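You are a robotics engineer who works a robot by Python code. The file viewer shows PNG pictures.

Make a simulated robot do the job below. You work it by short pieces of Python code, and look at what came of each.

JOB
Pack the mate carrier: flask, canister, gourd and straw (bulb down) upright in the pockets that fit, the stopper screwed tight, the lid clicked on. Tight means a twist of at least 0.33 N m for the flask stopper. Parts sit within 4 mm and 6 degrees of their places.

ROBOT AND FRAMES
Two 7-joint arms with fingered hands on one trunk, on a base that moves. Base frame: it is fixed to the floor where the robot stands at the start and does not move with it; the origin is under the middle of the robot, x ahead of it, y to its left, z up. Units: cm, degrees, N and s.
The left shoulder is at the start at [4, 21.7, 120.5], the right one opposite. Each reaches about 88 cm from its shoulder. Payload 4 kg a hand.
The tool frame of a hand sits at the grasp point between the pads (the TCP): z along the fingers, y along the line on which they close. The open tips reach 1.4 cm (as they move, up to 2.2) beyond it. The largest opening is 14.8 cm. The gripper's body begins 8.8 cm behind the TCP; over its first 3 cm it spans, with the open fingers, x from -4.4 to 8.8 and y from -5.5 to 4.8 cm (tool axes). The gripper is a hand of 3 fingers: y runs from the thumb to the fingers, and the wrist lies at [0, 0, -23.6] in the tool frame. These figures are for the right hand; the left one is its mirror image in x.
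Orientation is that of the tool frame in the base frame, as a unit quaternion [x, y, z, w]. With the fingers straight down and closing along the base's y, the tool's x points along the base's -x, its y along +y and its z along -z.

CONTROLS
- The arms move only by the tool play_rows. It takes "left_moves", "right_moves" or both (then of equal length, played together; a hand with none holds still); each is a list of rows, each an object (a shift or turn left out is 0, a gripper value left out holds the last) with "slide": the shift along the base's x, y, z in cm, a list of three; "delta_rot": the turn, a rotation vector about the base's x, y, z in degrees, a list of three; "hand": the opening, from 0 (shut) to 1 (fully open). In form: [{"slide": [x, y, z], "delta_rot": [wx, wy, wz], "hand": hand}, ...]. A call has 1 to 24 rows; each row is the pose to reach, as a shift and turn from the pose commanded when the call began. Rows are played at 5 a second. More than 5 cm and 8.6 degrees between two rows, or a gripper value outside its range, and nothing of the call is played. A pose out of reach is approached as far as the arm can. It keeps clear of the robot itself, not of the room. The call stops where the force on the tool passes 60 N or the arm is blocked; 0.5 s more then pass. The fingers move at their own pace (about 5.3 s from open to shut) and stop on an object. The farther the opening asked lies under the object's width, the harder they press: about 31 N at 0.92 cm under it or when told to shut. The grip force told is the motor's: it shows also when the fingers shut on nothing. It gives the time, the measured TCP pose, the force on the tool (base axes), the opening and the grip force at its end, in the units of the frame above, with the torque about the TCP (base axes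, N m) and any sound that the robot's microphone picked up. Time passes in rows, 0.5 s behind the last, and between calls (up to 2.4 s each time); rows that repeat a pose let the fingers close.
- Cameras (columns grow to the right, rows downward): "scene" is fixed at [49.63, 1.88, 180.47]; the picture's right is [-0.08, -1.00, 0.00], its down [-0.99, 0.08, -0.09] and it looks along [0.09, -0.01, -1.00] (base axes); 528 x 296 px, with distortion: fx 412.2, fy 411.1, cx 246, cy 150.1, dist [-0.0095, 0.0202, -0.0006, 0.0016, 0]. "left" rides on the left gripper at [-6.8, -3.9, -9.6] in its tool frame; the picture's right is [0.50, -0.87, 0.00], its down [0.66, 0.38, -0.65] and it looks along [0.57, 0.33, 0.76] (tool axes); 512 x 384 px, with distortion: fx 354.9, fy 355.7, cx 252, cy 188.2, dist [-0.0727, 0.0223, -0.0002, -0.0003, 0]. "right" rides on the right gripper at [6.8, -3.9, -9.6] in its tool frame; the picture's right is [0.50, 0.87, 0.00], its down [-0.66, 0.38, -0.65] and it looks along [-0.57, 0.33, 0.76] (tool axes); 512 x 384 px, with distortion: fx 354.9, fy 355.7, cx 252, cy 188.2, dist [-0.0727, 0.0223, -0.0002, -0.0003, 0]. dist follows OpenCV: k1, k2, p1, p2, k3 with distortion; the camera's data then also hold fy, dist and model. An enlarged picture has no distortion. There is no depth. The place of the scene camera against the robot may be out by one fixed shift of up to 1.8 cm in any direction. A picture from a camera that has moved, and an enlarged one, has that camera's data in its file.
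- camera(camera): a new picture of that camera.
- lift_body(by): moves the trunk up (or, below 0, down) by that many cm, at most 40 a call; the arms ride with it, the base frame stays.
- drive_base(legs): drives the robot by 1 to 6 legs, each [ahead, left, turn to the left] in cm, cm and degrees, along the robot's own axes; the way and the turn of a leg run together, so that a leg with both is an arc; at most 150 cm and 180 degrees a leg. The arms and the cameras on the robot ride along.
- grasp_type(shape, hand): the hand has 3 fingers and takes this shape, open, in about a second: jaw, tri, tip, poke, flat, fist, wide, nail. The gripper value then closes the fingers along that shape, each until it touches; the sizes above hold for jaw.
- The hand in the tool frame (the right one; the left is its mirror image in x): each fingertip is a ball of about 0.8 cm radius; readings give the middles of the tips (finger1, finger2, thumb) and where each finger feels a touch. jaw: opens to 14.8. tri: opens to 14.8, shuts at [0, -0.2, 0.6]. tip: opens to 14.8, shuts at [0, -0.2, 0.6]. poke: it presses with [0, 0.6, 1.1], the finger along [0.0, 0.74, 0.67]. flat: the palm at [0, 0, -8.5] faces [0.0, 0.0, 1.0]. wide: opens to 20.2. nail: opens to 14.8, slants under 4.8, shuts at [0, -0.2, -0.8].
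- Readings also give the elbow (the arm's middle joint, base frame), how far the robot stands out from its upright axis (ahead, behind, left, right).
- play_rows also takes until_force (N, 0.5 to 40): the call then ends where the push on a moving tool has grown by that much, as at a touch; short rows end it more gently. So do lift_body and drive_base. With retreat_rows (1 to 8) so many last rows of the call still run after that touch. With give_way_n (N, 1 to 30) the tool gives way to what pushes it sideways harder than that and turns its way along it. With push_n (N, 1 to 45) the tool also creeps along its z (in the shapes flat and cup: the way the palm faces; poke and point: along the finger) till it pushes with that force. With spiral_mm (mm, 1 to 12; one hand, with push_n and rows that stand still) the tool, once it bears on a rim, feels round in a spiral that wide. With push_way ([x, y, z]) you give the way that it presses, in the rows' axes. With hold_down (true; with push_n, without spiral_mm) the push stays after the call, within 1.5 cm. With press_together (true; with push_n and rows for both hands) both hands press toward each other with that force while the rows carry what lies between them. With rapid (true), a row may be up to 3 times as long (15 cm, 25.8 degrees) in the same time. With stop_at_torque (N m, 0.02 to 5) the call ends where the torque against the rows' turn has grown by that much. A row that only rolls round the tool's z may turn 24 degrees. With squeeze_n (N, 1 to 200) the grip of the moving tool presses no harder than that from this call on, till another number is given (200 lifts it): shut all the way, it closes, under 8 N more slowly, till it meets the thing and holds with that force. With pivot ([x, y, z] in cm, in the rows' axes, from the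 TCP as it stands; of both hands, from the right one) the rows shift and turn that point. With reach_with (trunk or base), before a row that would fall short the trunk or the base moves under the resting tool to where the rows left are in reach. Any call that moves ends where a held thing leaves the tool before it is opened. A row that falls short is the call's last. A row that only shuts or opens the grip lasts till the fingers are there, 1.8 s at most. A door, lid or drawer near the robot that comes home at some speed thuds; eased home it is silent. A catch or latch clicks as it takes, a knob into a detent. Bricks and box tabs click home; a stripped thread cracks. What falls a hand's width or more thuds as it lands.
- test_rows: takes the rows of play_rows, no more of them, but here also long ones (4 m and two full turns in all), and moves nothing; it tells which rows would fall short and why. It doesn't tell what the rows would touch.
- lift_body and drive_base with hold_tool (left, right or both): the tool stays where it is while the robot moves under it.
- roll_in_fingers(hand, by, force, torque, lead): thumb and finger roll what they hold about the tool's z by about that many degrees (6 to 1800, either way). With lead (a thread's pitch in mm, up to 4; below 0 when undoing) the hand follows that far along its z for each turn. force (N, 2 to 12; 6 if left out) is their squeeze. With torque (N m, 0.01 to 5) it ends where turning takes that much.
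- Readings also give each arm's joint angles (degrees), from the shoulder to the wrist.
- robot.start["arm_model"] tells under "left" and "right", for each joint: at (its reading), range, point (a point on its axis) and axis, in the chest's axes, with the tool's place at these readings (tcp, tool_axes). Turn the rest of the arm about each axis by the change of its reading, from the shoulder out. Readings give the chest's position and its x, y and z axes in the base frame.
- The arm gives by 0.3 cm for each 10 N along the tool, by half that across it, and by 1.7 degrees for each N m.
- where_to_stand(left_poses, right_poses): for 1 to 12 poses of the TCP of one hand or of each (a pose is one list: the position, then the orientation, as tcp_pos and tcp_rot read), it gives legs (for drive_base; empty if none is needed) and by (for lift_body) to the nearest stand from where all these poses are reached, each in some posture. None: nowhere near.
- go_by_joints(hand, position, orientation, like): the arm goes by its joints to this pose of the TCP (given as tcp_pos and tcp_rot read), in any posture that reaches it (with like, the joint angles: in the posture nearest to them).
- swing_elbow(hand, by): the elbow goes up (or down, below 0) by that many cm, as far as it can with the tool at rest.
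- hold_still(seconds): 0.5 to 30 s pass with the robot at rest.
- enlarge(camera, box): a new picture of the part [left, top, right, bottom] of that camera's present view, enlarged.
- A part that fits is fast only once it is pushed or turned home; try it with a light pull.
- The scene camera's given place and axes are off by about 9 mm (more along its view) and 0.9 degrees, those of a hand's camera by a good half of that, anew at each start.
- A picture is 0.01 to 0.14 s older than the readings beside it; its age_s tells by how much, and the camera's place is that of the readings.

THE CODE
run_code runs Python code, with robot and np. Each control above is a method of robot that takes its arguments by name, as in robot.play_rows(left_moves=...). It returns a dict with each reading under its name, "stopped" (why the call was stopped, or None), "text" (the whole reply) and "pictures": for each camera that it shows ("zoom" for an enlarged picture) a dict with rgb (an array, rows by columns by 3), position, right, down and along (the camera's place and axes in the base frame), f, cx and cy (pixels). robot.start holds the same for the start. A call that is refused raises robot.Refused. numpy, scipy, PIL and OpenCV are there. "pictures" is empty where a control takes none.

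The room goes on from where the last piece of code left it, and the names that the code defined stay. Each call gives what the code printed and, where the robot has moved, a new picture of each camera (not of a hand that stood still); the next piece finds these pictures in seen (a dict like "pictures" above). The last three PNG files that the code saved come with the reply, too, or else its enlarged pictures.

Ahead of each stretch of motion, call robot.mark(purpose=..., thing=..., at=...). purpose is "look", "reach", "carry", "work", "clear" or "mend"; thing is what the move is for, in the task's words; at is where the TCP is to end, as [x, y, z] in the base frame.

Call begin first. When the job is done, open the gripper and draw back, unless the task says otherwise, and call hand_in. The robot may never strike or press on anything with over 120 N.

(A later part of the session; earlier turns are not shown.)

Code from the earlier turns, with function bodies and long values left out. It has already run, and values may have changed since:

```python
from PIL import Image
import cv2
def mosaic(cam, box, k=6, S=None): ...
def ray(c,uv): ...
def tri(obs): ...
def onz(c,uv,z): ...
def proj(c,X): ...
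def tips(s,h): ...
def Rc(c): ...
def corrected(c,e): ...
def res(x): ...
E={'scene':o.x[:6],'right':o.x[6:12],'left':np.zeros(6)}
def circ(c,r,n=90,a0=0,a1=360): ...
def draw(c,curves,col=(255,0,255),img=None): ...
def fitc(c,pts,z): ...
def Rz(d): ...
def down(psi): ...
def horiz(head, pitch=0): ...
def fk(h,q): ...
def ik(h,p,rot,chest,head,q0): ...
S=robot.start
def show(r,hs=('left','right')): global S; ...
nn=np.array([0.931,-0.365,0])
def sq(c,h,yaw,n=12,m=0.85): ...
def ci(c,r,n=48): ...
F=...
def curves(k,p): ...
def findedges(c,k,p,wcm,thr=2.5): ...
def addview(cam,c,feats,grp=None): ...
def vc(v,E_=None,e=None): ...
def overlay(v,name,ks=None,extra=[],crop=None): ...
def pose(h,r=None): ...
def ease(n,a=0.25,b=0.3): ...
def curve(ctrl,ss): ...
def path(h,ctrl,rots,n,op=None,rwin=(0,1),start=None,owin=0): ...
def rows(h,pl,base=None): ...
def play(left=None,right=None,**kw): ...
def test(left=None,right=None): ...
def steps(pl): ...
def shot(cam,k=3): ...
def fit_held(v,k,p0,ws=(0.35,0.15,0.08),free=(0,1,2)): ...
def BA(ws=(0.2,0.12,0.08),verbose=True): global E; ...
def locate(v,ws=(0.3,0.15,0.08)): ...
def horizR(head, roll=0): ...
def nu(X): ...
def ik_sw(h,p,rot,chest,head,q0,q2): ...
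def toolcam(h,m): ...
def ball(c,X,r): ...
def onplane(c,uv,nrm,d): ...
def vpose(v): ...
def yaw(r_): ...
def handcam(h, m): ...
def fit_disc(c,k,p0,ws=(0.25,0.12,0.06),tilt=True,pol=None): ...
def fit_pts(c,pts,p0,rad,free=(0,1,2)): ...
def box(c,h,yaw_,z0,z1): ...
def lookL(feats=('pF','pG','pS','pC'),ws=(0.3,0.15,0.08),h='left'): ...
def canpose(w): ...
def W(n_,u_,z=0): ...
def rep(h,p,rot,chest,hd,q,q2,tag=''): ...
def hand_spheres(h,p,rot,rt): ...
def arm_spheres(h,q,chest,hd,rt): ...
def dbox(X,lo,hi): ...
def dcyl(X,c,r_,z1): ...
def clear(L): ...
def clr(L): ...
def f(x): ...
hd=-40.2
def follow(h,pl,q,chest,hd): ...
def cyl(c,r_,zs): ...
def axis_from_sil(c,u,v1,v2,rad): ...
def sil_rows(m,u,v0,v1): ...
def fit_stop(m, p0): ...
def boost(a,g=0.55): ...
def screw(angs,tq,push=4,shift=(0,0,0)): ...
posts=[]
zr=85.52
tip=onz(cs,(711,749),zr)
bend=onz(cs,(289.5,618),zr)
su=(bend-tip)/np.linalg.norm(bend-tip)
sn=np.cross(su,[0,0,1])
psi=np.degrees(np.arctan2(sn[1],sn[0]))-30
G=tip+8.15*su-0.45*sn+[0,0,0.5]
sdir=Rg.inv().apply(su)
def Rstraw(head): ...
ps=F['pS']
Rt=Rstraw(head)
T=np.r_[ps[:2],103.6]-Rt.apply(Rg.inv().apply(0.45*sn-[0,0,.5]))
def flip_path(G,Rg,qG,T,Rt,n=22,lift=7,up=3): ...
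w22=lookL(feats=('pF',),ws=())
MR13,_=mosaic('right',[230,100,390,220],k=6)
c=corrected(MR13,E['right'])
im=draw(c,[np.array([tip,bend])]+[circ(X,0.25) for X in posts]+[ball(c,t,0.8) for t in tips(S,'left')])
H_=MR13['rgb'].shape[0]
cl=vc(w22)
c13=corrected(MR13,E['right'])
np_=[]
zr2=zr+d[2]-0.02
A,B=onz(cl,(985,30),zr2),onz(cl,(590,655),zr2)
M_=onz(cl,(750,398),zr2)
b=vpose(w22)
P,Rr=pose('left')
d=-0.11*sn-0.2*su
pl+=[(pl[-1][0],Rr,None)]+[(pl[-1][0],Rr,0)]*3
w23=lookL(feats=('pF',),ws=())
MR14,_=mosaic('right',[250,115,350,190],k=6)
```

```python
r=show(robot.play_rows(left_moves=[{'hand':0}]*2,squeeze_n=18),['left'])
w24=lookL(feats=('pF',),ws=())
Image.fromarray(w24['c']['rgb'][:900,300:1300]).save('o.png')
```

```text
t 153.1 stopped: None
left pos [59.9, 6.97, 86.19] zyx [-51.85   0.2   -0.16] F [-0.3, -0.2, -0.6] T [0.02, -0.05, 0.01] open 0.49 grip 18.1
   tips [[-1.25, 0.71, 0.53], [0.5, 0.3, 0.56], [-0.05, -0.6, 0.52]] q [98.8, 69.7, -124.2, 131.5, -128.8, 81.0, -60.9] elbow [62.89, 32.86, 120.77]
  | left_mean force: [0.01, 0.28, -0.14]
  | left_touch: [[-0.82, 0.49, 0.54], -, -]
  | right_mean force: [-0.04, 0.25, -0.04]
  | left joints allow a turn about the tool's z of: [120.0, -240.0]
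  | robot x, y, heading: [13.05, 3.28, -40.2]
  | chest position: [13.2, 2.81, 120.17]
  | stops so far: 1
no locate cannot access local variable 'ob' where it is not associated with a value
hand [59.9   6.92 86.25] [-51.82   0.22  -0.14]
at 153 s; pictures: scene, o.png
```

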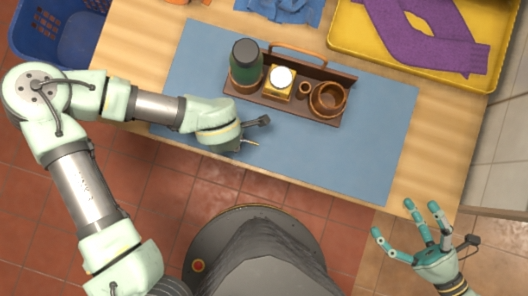

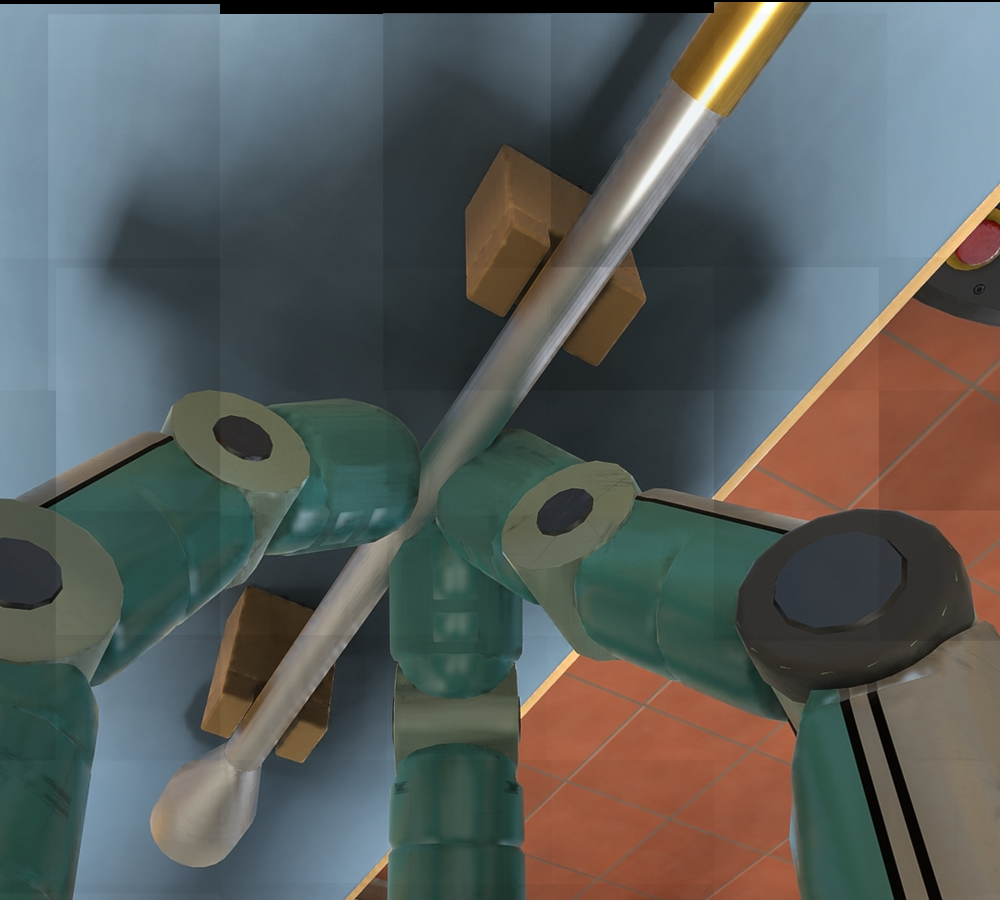

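```python
robot.mark(purpose='carry',thing='straw',at=[float(T[0]),float(T[1]),96.4])
r=show(robot.play_rows(left_moves=[{'slide':[0,0,z]} for z in(0.3,0.8,1.4,1.9)]),['left'])
w25=lookL(feats=('pF',),ws=())
Image.fromarray(w25['c']['rgb'][:900,300:1300]).save('o.png')
MR15,_=mosaic('right',[250,115,350,190],k=6);Image.fromarray(cv2.resize(np.rot90(boost(MR15['rgb'],0.7),-1),None,fx=1.5,fy=1.5,interpolation=cv2.INTER_CUBIC)).save('o2.png')
```

```text
t 155.2 stopped: None
left pos [60.05, 6.77, 88.13] zyx [-51.85   0.2   -0.16] F [0.1, -0.1, 0.0] T [-0.02, 0.03, -0.02] open 0.5 grip 17.9
   tips [[-1.25, 0.71, 0.53], [0.5, 0.3, 0.56], [-0.05, -0.6, 0.52]] q [101.5, 70.4, -123.2, 132.3, -126.9, 83.8, -62.8] elbow [62.9, 32.78, 121.56]
  | left_touch: [[-0.79, 0.49, 0.52], -, -]
  | left joints allow a turn about the tool's z of: [110.0, -240.0]
  | robot x, y, heading: [13.05, 3.28, -40.2]
  | chest position: [13.2, 2.81, 120.17]
  | stops so far: 1
no locate cannot access local variable 'ob' where it is not associated with a value
hand [60.05  6.69 88.07] [-51.71   0.18  -0.21]
at 155 s; pictures: scene, left, o.png, o2.png
```

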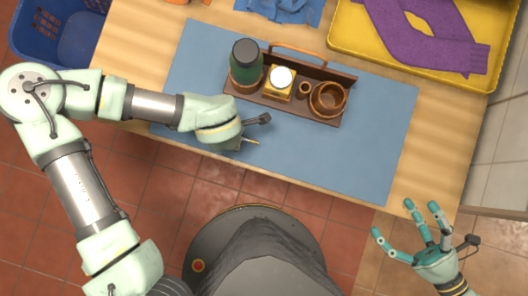

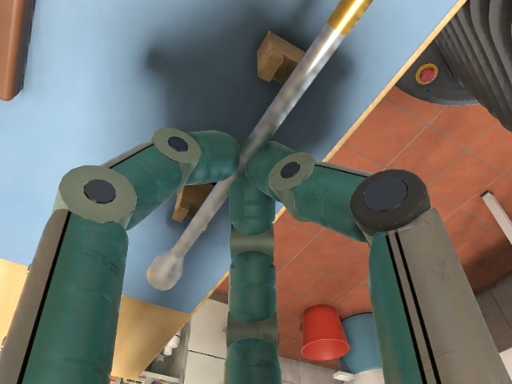

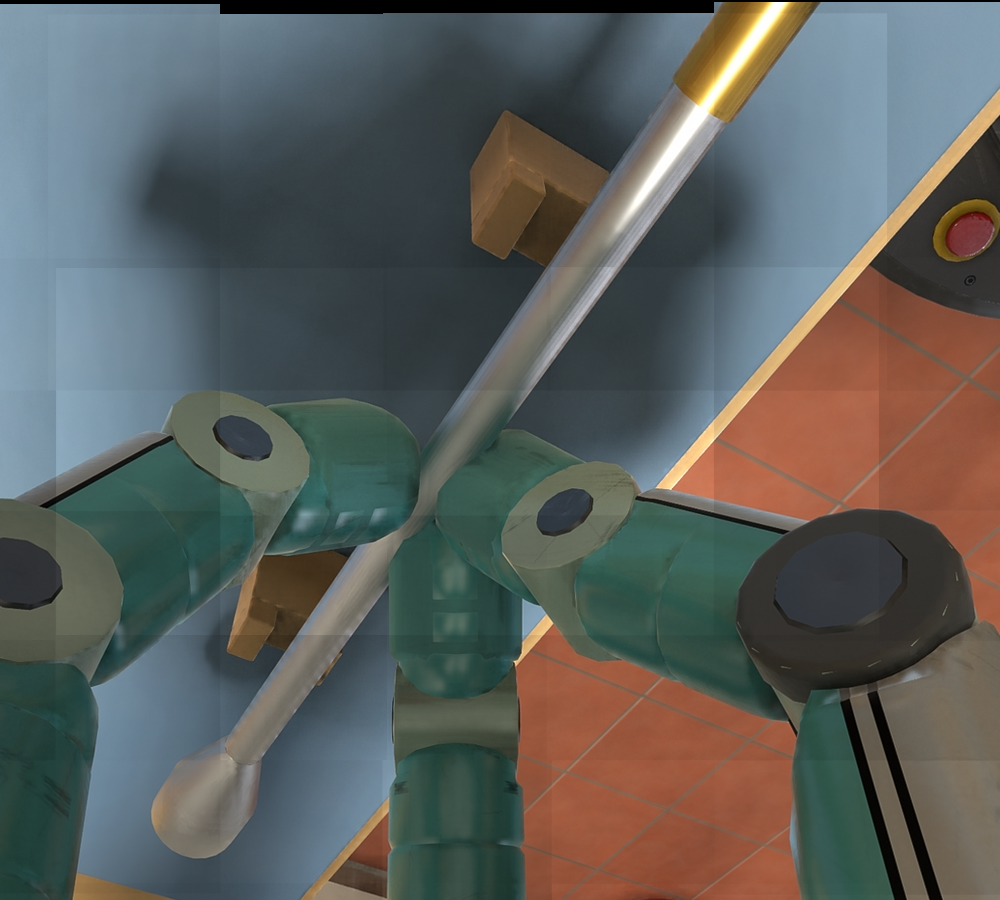

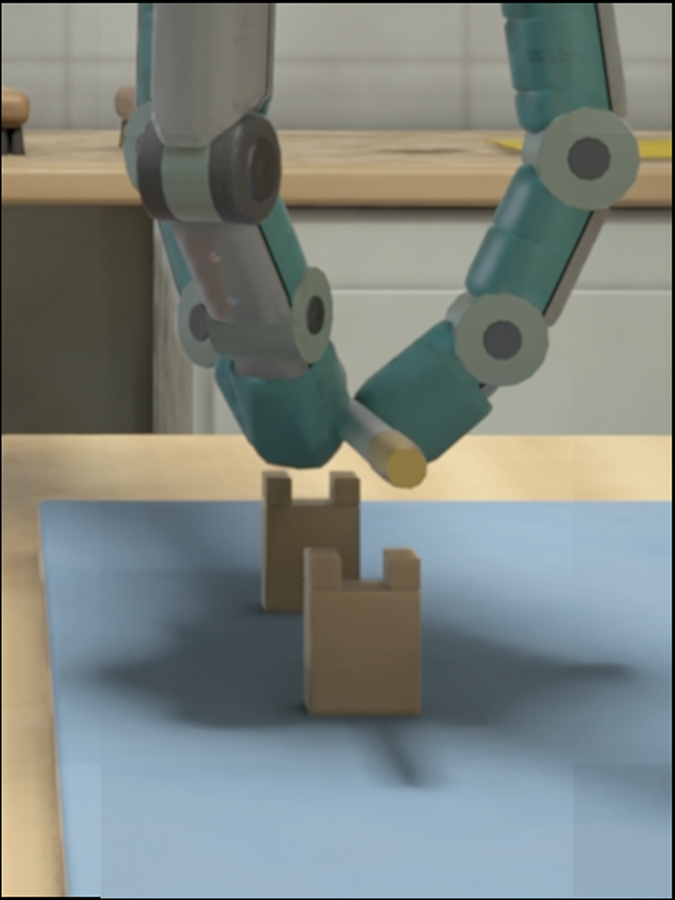

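```python
P,Rr=pose('left');chest=np.array(S['chest position'])
pl2,Q=flip_path(P,Rr,np.array(S['left_joint angles']),T,Rt,n=23,lift=6,up=3);pl2.append(pl2[-1]);print(steps(pl2))
for i,q in enumerate(Q):
    L,p_,r_,pts=arm_spheres('left',q,chest,hd,1.2);bl=p_+r_.apply(sdir)*8.5
    if i%2==0: print(i,q.round(0),nu(p_),list(clear(L).values())[1:],list(clear([(bl,1)]).values())[1:])
test(left=pl2)
print([nu(t) for t in tips(S,'right')])
```

```text
(np.float64(2.9658430033363876), np.float64(7.409900014089384))
0 [ 102.   70. -123.  131. -125.   84.  -64.] [53.4 28.  89.1] [4.4, 5.0, 4.8] [4.8, 12.7, 10.6]
2 [ 105.   70. -122.  133. -115.   77.  -67.] [52.1 24.2 91.2] [6.4, 6.6, 6.9] [5.6, 11.7, 10.8]
4 [ 105.   70. -122.  134. -104.   62.  -69.] [50.1 18.9 92.8] [7.8, 8.6, 9.1] [5.4, 12.4, 12.0]
6 [ 103.   70. -121.  135.  -93.   46.  -70.] [48.4 13.7 95.2] [10.0, 9.2, 11.4] [5.9, 15.3, 13.7]
8 [ 102.   69. -122.  136.  -82.   29.  -71.] [47.8  9.  98.4] [12.9, 9.3, 13.5] [7.6, 19.1, 15.3]
10 [  99.   69. -122.  137.  -71.   10.  -71.] [ 48.8   5.6 102.1] [15.7, 9.6, 14.5] [10.2, 22.1, 15.0]
12 [  97.   68. -122.  138.  -59.   -9.  -72.] [ 51.4   3.8 105.3] [17.8, 10.0, 15.0] [12.9, 23.2, 13.6]
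14 [  94.   67. -122.  139.  -48.  -28.  -72.] [ 55.4   3.9 107.4] [19.2, 10.5, 14.4] [14.8, 22.2, 11.3]
16 [  91.   66. -123.  139.  -36.  -47.  -72.] [ 59.8   5.9 108. ] [19.3, 10.0, 11.8] [15.3, 19.2, 8.0]
18 [  88.   65. -123.  139.  -26.  -66.  -72.] [ 63.9   9.4 106.9] [17.7, 7.1, 8.6] [14.3, 14.7, 5.0]
20 [  85.   64. -123.  138.  -18.  -80.  -72.] [ 66.5  12.9 105.1] [16.0, 3.7, 5.8] [12.4, 10.5, 3.0]
22 [  82.   64. -123.  136.  -18.  -84.  -71.] [ 67.5  14.  103.6] [14.6, 2.5, 4.2] [10.9, 9.1, 1.4]
every row is in reach
left fingertips at the last pose, as now bent (base frame): [[69.3, -11.1, 103.6], [67.9, -12.2, 103.1], [67.9, -12.1, 104.1]]
[array([ 51.1, -15.4,  88.2]), array([43. , -8.3, 94.3]), array([ 51.1, -15.3, 100.5])]
at 155 s; pictures: scene
```

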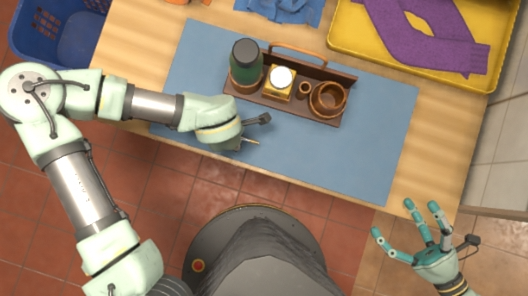

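```python
r=play(left=pl2)
w26=lookL(feats=('pS','pG','gourd2','lid2','pC'))
overlay(w26,'o.png',extra=[np.array([ps[:3],ps[:3]+[0,0,20]])])
MS10,_=mosaic('scene',[260,20,380,120],k=6);c=corrected(MS10,E['scene'])
Image.fromarray(cv2.resize(draw(c,[np.array([ps[:3],ps[:3]+[0,0,19.2]]),circ(ps[:3],0.98)]),None,fx=2,fy=2,interpolation=cv2.INTER_CUBIC)).save('o2.png')
MR16,_=mosaic('right',[60,0,330,110],k=5);c=corrected(MR16,E['right'])
Image.fromarray(draw(c,[np.array([ps[:3],ps[:3]+[0,0,19.2]]),circ(ps[:3],1.3),circ(F['lid2'][:3],2.3)],img=boost(MR16['rgb'],.7))).save('o3.png')
```

```text
t 161.1 stopped: None
left pos [67.92, -11.59, 103.66] zyx [-29.36 -37.9  -89.51] F [0.3, 0.2, -0.3] T [0.03, -0.01, 0.0] open 0.5 grip 17.9
   tips [[-1.25, 0.71, 0.53], [0.58, 0.31, 0.36], [-0.05, -0.6, 0.52]] q [3.7, 1.4, 17.3, 137.5, -162.9, 67.1, -68.9] elbow [35.13, 14.89, 84.06]
  | left_touch: [[-0.8, 0.55, 0.55], -, -]
  | left joints allow a turn about the tool's z of: [110.0, 0.0]
  | robot x, y, heading: [13.04, 3.28, -40.2]
  | chest position: [13.23, 2.75, 120.23]
  | stops so far: 1
view [ 0.11 -0.   -0.02 -0.06  0.24 -0.09] 122
hand [ 67.92 -11.69 103.7 ] [-29.08 -37.83 -89.4 ]
at 161 s; pictures: scene, left, o.png, o2.png, o3.png
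```

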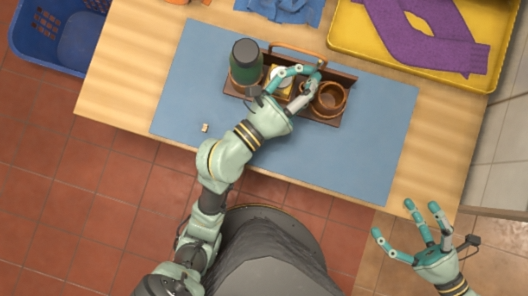

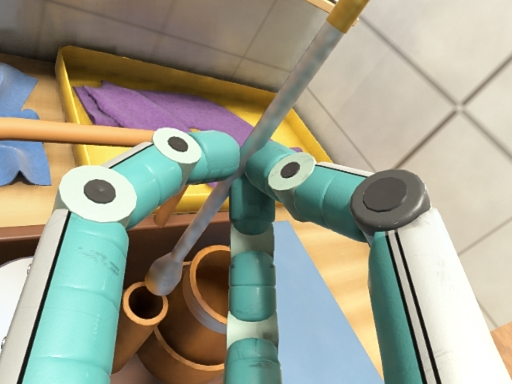

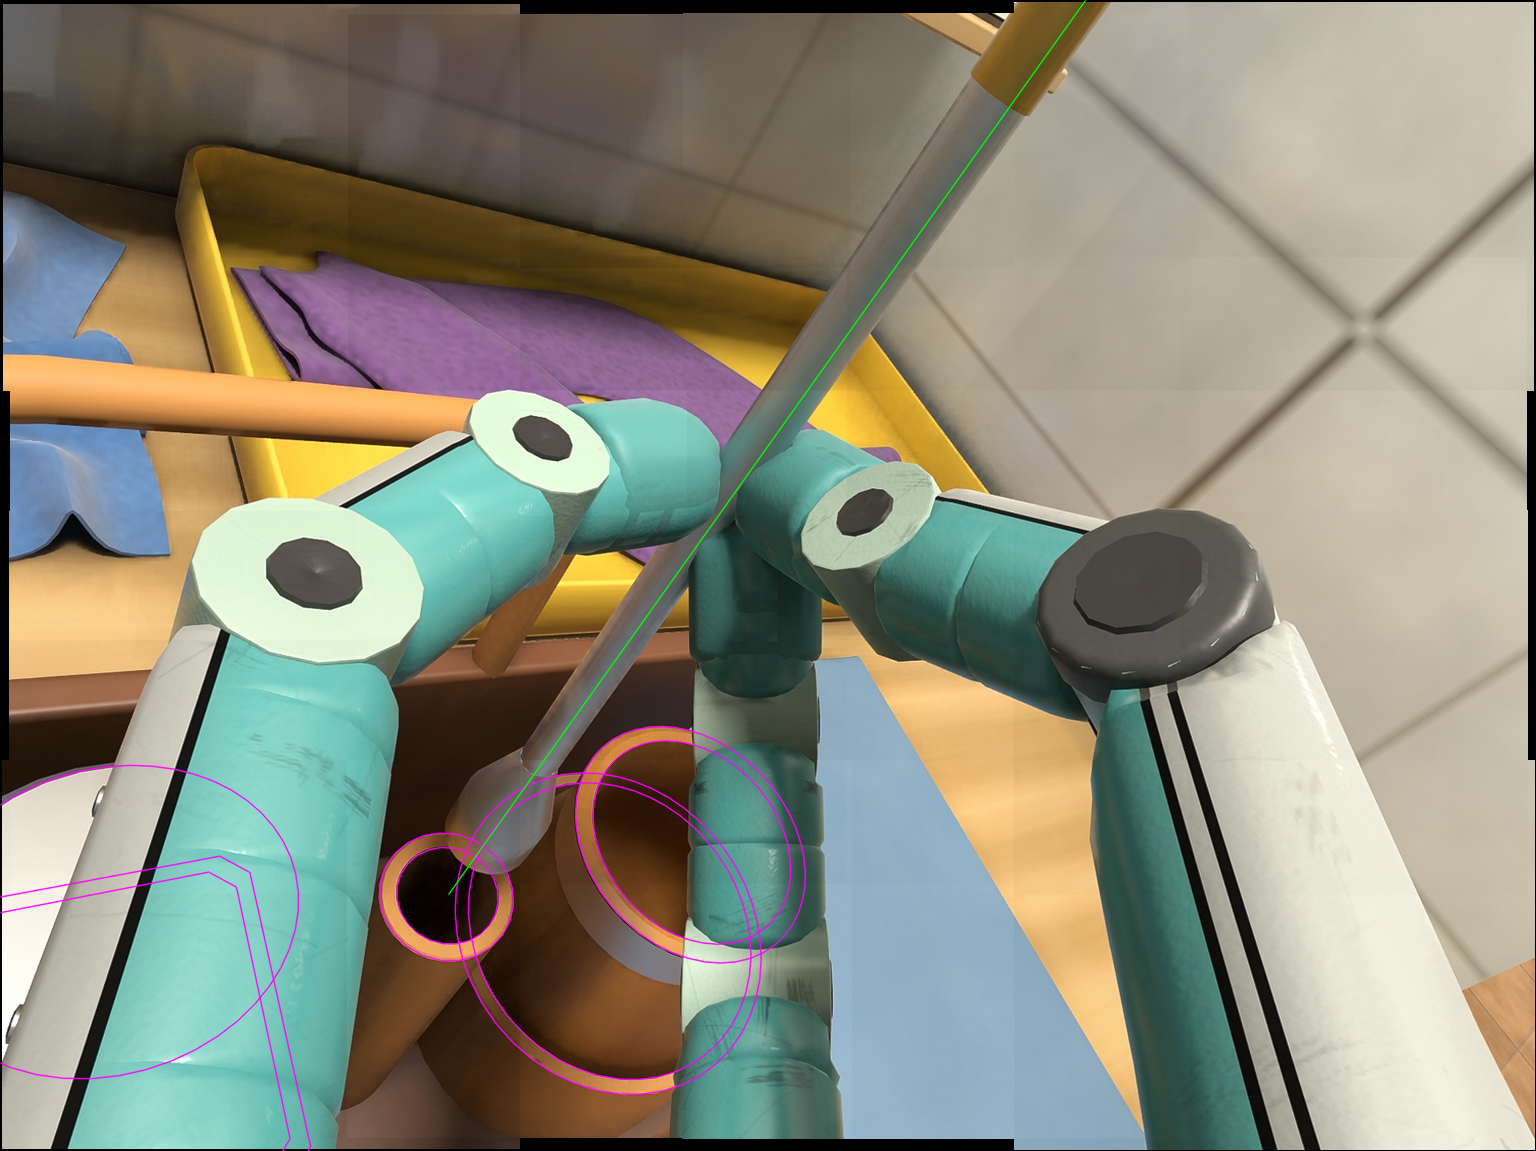

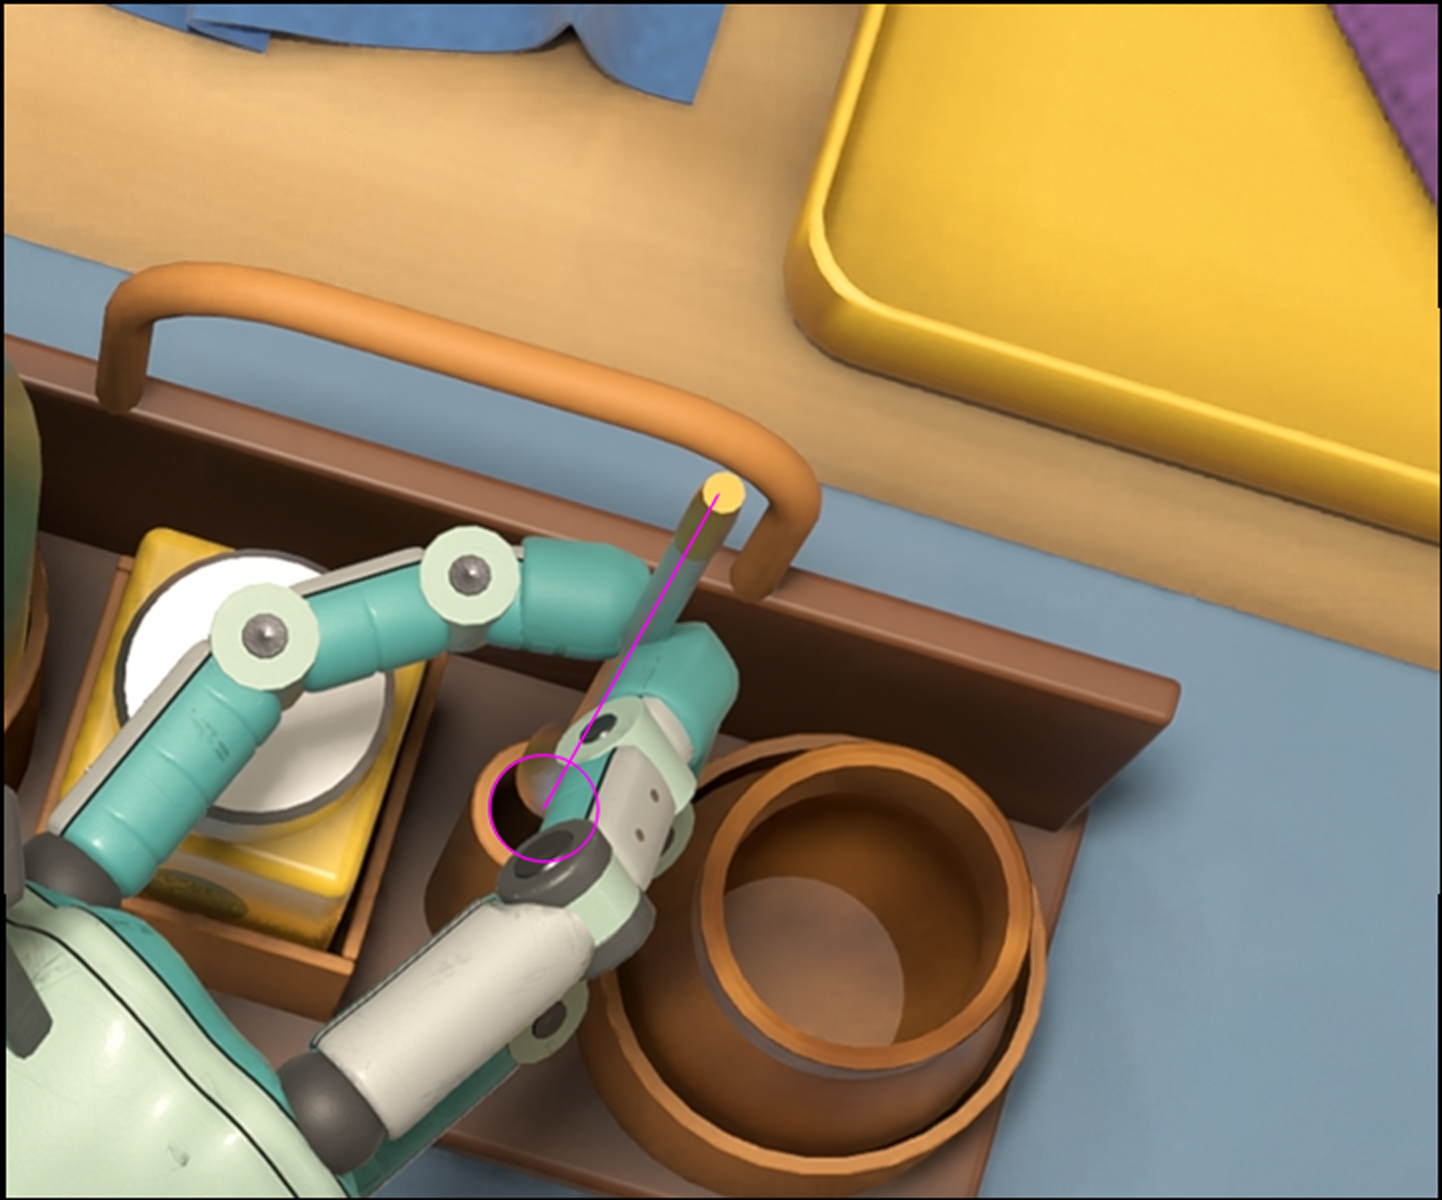

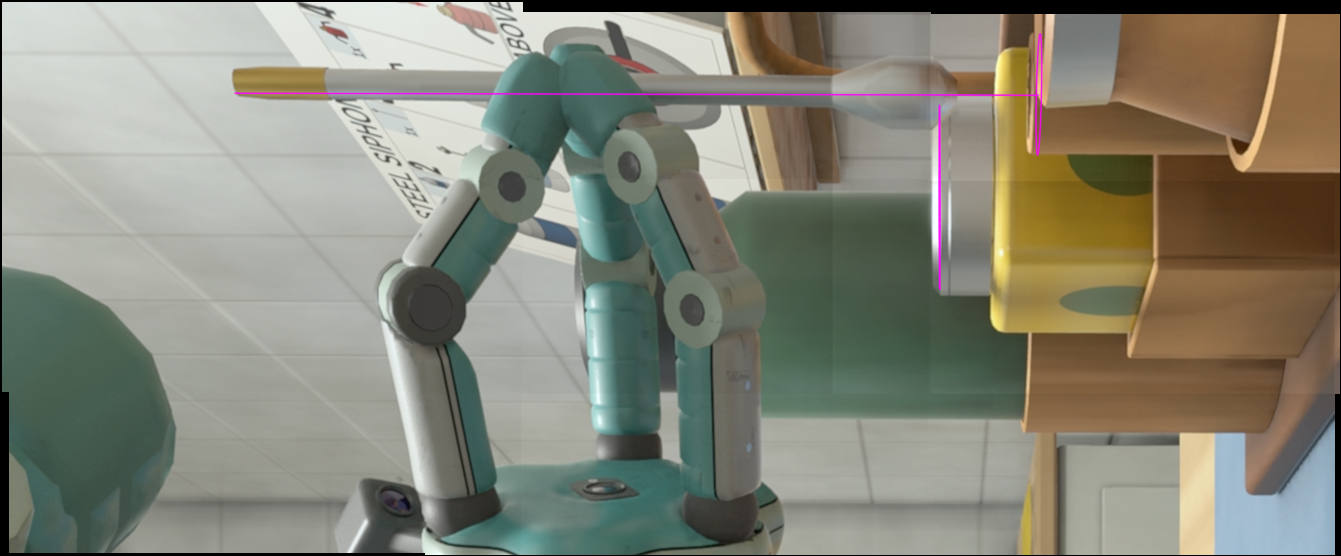

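```python
c16=corrected(MR16,E['right']);cl=vc(w26)
for a,b in(((540,763),(834+2,91+2)),((1001,92),(327+2,84+2)),((499,818),(915+2,92+2))):
    X,e=tri([(cl,a),(c16,b)]);print(X-ps[:3],e)
P,Rr=pose('left')
zs=list(np.arange(0.4,7.0,0.46))+[7.1,7.25]
pl=[(P+np.array([-0.03,-0.0,0])*min(1,z)+[0,0,-z],Rr,None) for z in zs]
t_=robot.test_rows(left_moves=rows('left',pl))['text'];print(t_)
if t_.startswith('every row'):
    r=play(left=pl,until_force=3)
    w27=lookL(feats=('pS','gourd2','lid2'))
    overlay(w27,'o.png',extra=[np.array([ps[:3],ps[:3]+[0,0,12]])])
    MR17,_=mosaic('right',[110,0,380,110],k=5);c=corrected(MR17,E['right'])
    Image.fromarray(draw(c,[np.array([ps[:3],ps[:3]+[0,0,12]]),circ(ps[:3],1.3)],img=boost(MR17['rgb'],.7))).save('o3.png')
```

```text
[0.02 0.04 4.8 ] [0.05, 0.05]
[ 0.15 -0.07 16.83] [0.1, 0.1]
[0.04 0.04 2.89] [0.01, 0.01]
every row is in reach
left fingertips at the last pose, as now bent (base frame): [[69.2, -11.1, 96.3], [67.9, -12.1, 95.8], [67.8, -12.1, 96.9]]
t 165.5 stopped: None
left pos [67.93, -11.36, 96.17] zyx [-29.45 -38.01 -89.48] F [0.7, 0.1, 0.0] T [0.01, -0.04, -0.02] open 0.5 grip 18.1
   tips [[-1.25, 0.71, 0.53], [0.58, 0.31, 0.36], [-0.05, -0.6, 0.52]] q [-4.7, 1.3, 15.6, 127.8, -149.1, 48.3, -75.1] elbow [30.79, 18.06, 83.69]
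  | left_touch: [[-0.82, 0.48, 0.51], -, -]
  | left joints allow a turn about the tool's z of: [130.0, 0.0]
  | robot x, y, heading: [13.05, 3.28, -40.2]
  | chest position: [13.22, 2.77, 120.18]
  | stops so far: 1
view [ 0.1  -0.02 -0.06 -0.01  0.15  0.15] 93
hand [ 67.9  -11.57  96.37] [-29.39 -37.83 -89.57]
at 166 s; pictures: scene, left, o.png, o3.png
```

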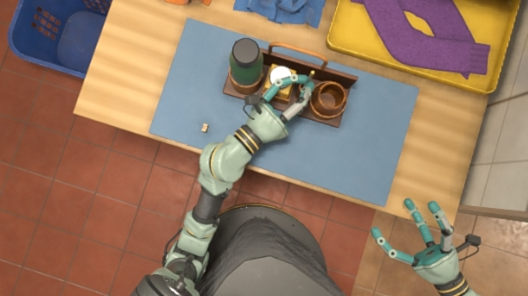

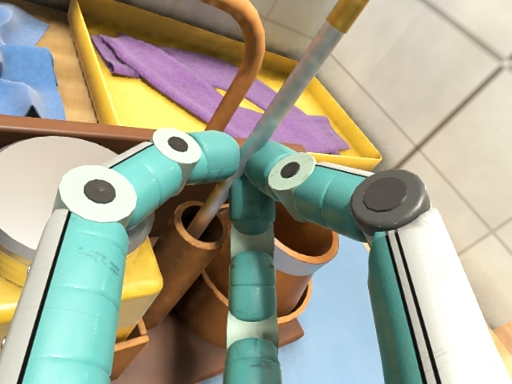

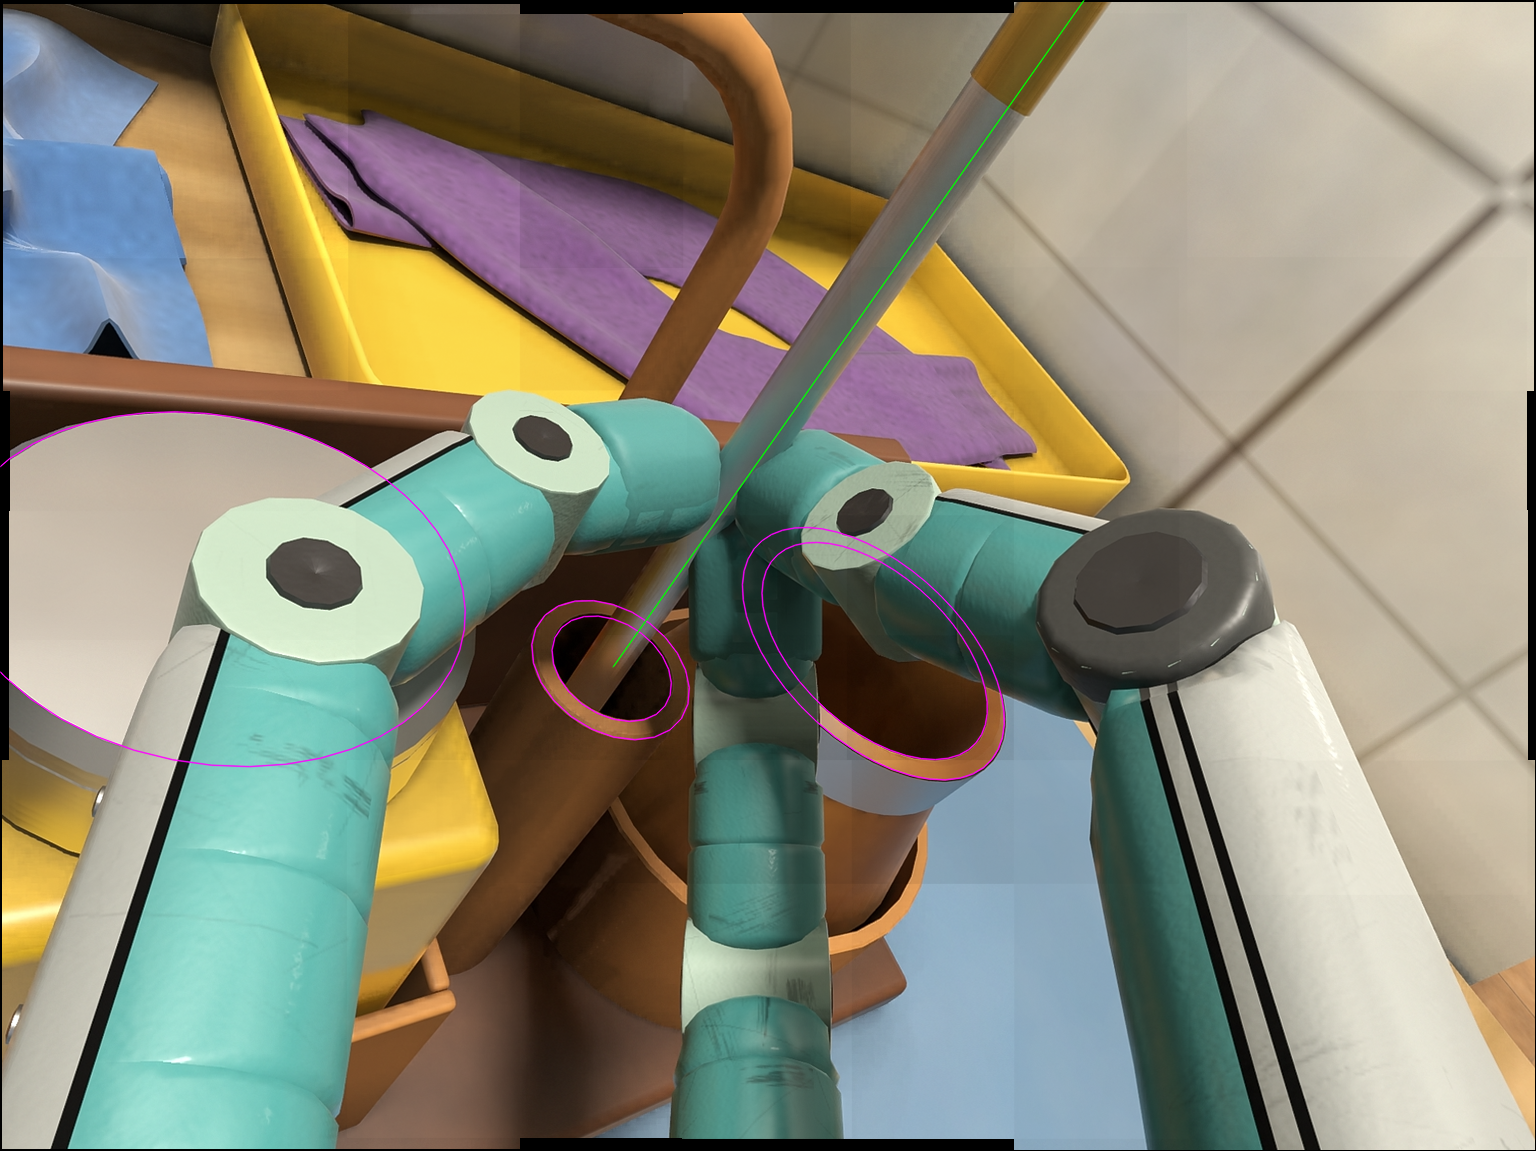

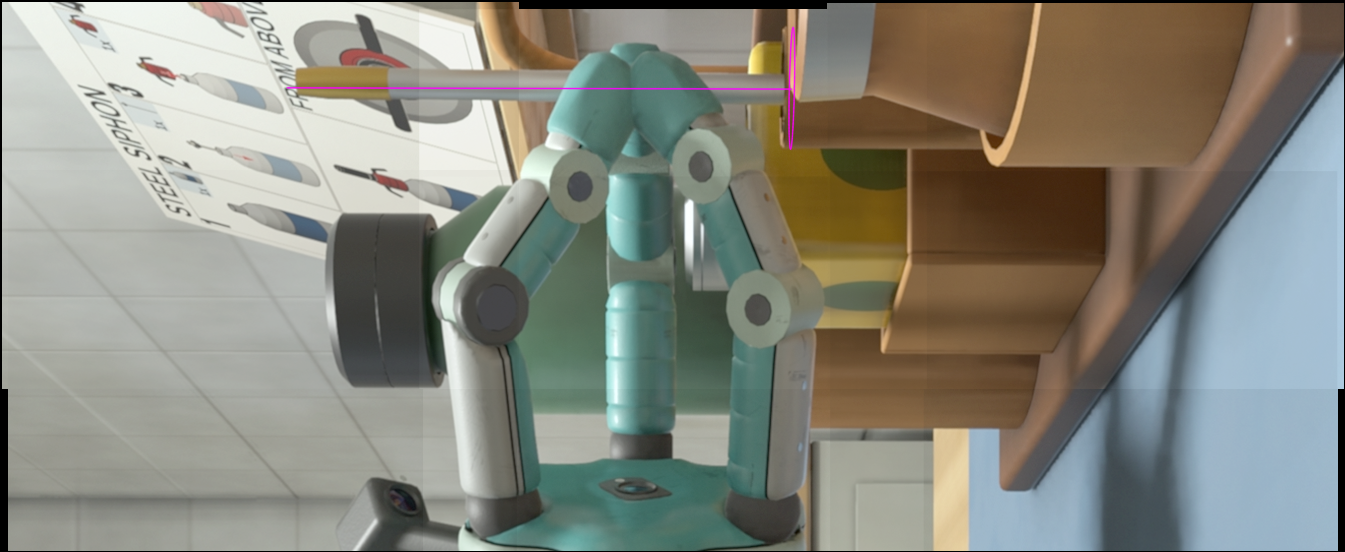

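```python
P,Rr=pose('left');end=P-Rr.apply([0,0,11])+[0,0,3]-1.5*nn
robot.mark(purpose='clear',thing='straw',at=[float(x) for x in end])
r=show(robot.play_rows(left_moves=[{'hand':1.3/14.8},{'hand':1.3/14.8},{'hand':3.4/14.8,'slide':[0,0,0.15]},{'hand':3.4/14.8,'slide':[0,0,0.35]},{'hand':3.4/14.8,'slide':[0,0,0.6]}]),['left'])
w28=lookL(feats=('pS','gourd2','lid2'))
overlay(w28,'o.png',extra=[np.array([ps[:3],ps[:3]+[0,0,9]])])
MR18,_=mosaic('right',[110,0,380,110],k=5);c=corrected(MR18,E['right'])
Image.fromarray(draw(c,[np.array([ps[:3],ps[:3]+[0,0,9]]),circ(ps[:3],1.3)],img=boost(MR18['rgb'],.7))).save('o3.png')
MS11,_=mosaic('scene',[260,40,360,120],k=6);c=corrected(MS11,E['scene'])
Image.fromarray(cv2.resize(draw(c,[np.array([ps[:3],ps[:3]+[0,0,9]]),circ(ps[:3],0.98)]),None,fx=2,fy=2,interpolation=cv2.INTER_CUBIC)).save('o2.png')
```

```text
t 167.5 stopped: None
left pos [67.76, -11.61, 96.89] zyx [-29.45 -38.01 -89.48] F [-0.5, 0.9, 0.9] T [0.0, 0.02, 0.06] open 3.38 grip 0.0
   tips [[-2.14, 1.19, 0.57], [2.0, 1.24, 0.65], [-0.03, -2.53, 0.59]] q [-4.1, 1.2, 15.7, 128.7, -150.6, 49.8, -74.3] elbow [30.92, 17.7, 83.58]
  | left joints allow a turn about the tool's z of: [120.0, 0.0]
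  | robot x, y, heading: [13.05, 3.28, -40.2]
  | chest position: [13.22, 2.77, 120.18]
  | stops so far: 1
view [ 0.04 -0.01 -0.1  -0.03  0.19  0.05] 140
hand [ 67.89 -11.64  96.98] [-29.31 -37.82 -89.5 ]
at 168 s; pictures: scene, left, o.png, o3.png, o2.png
```

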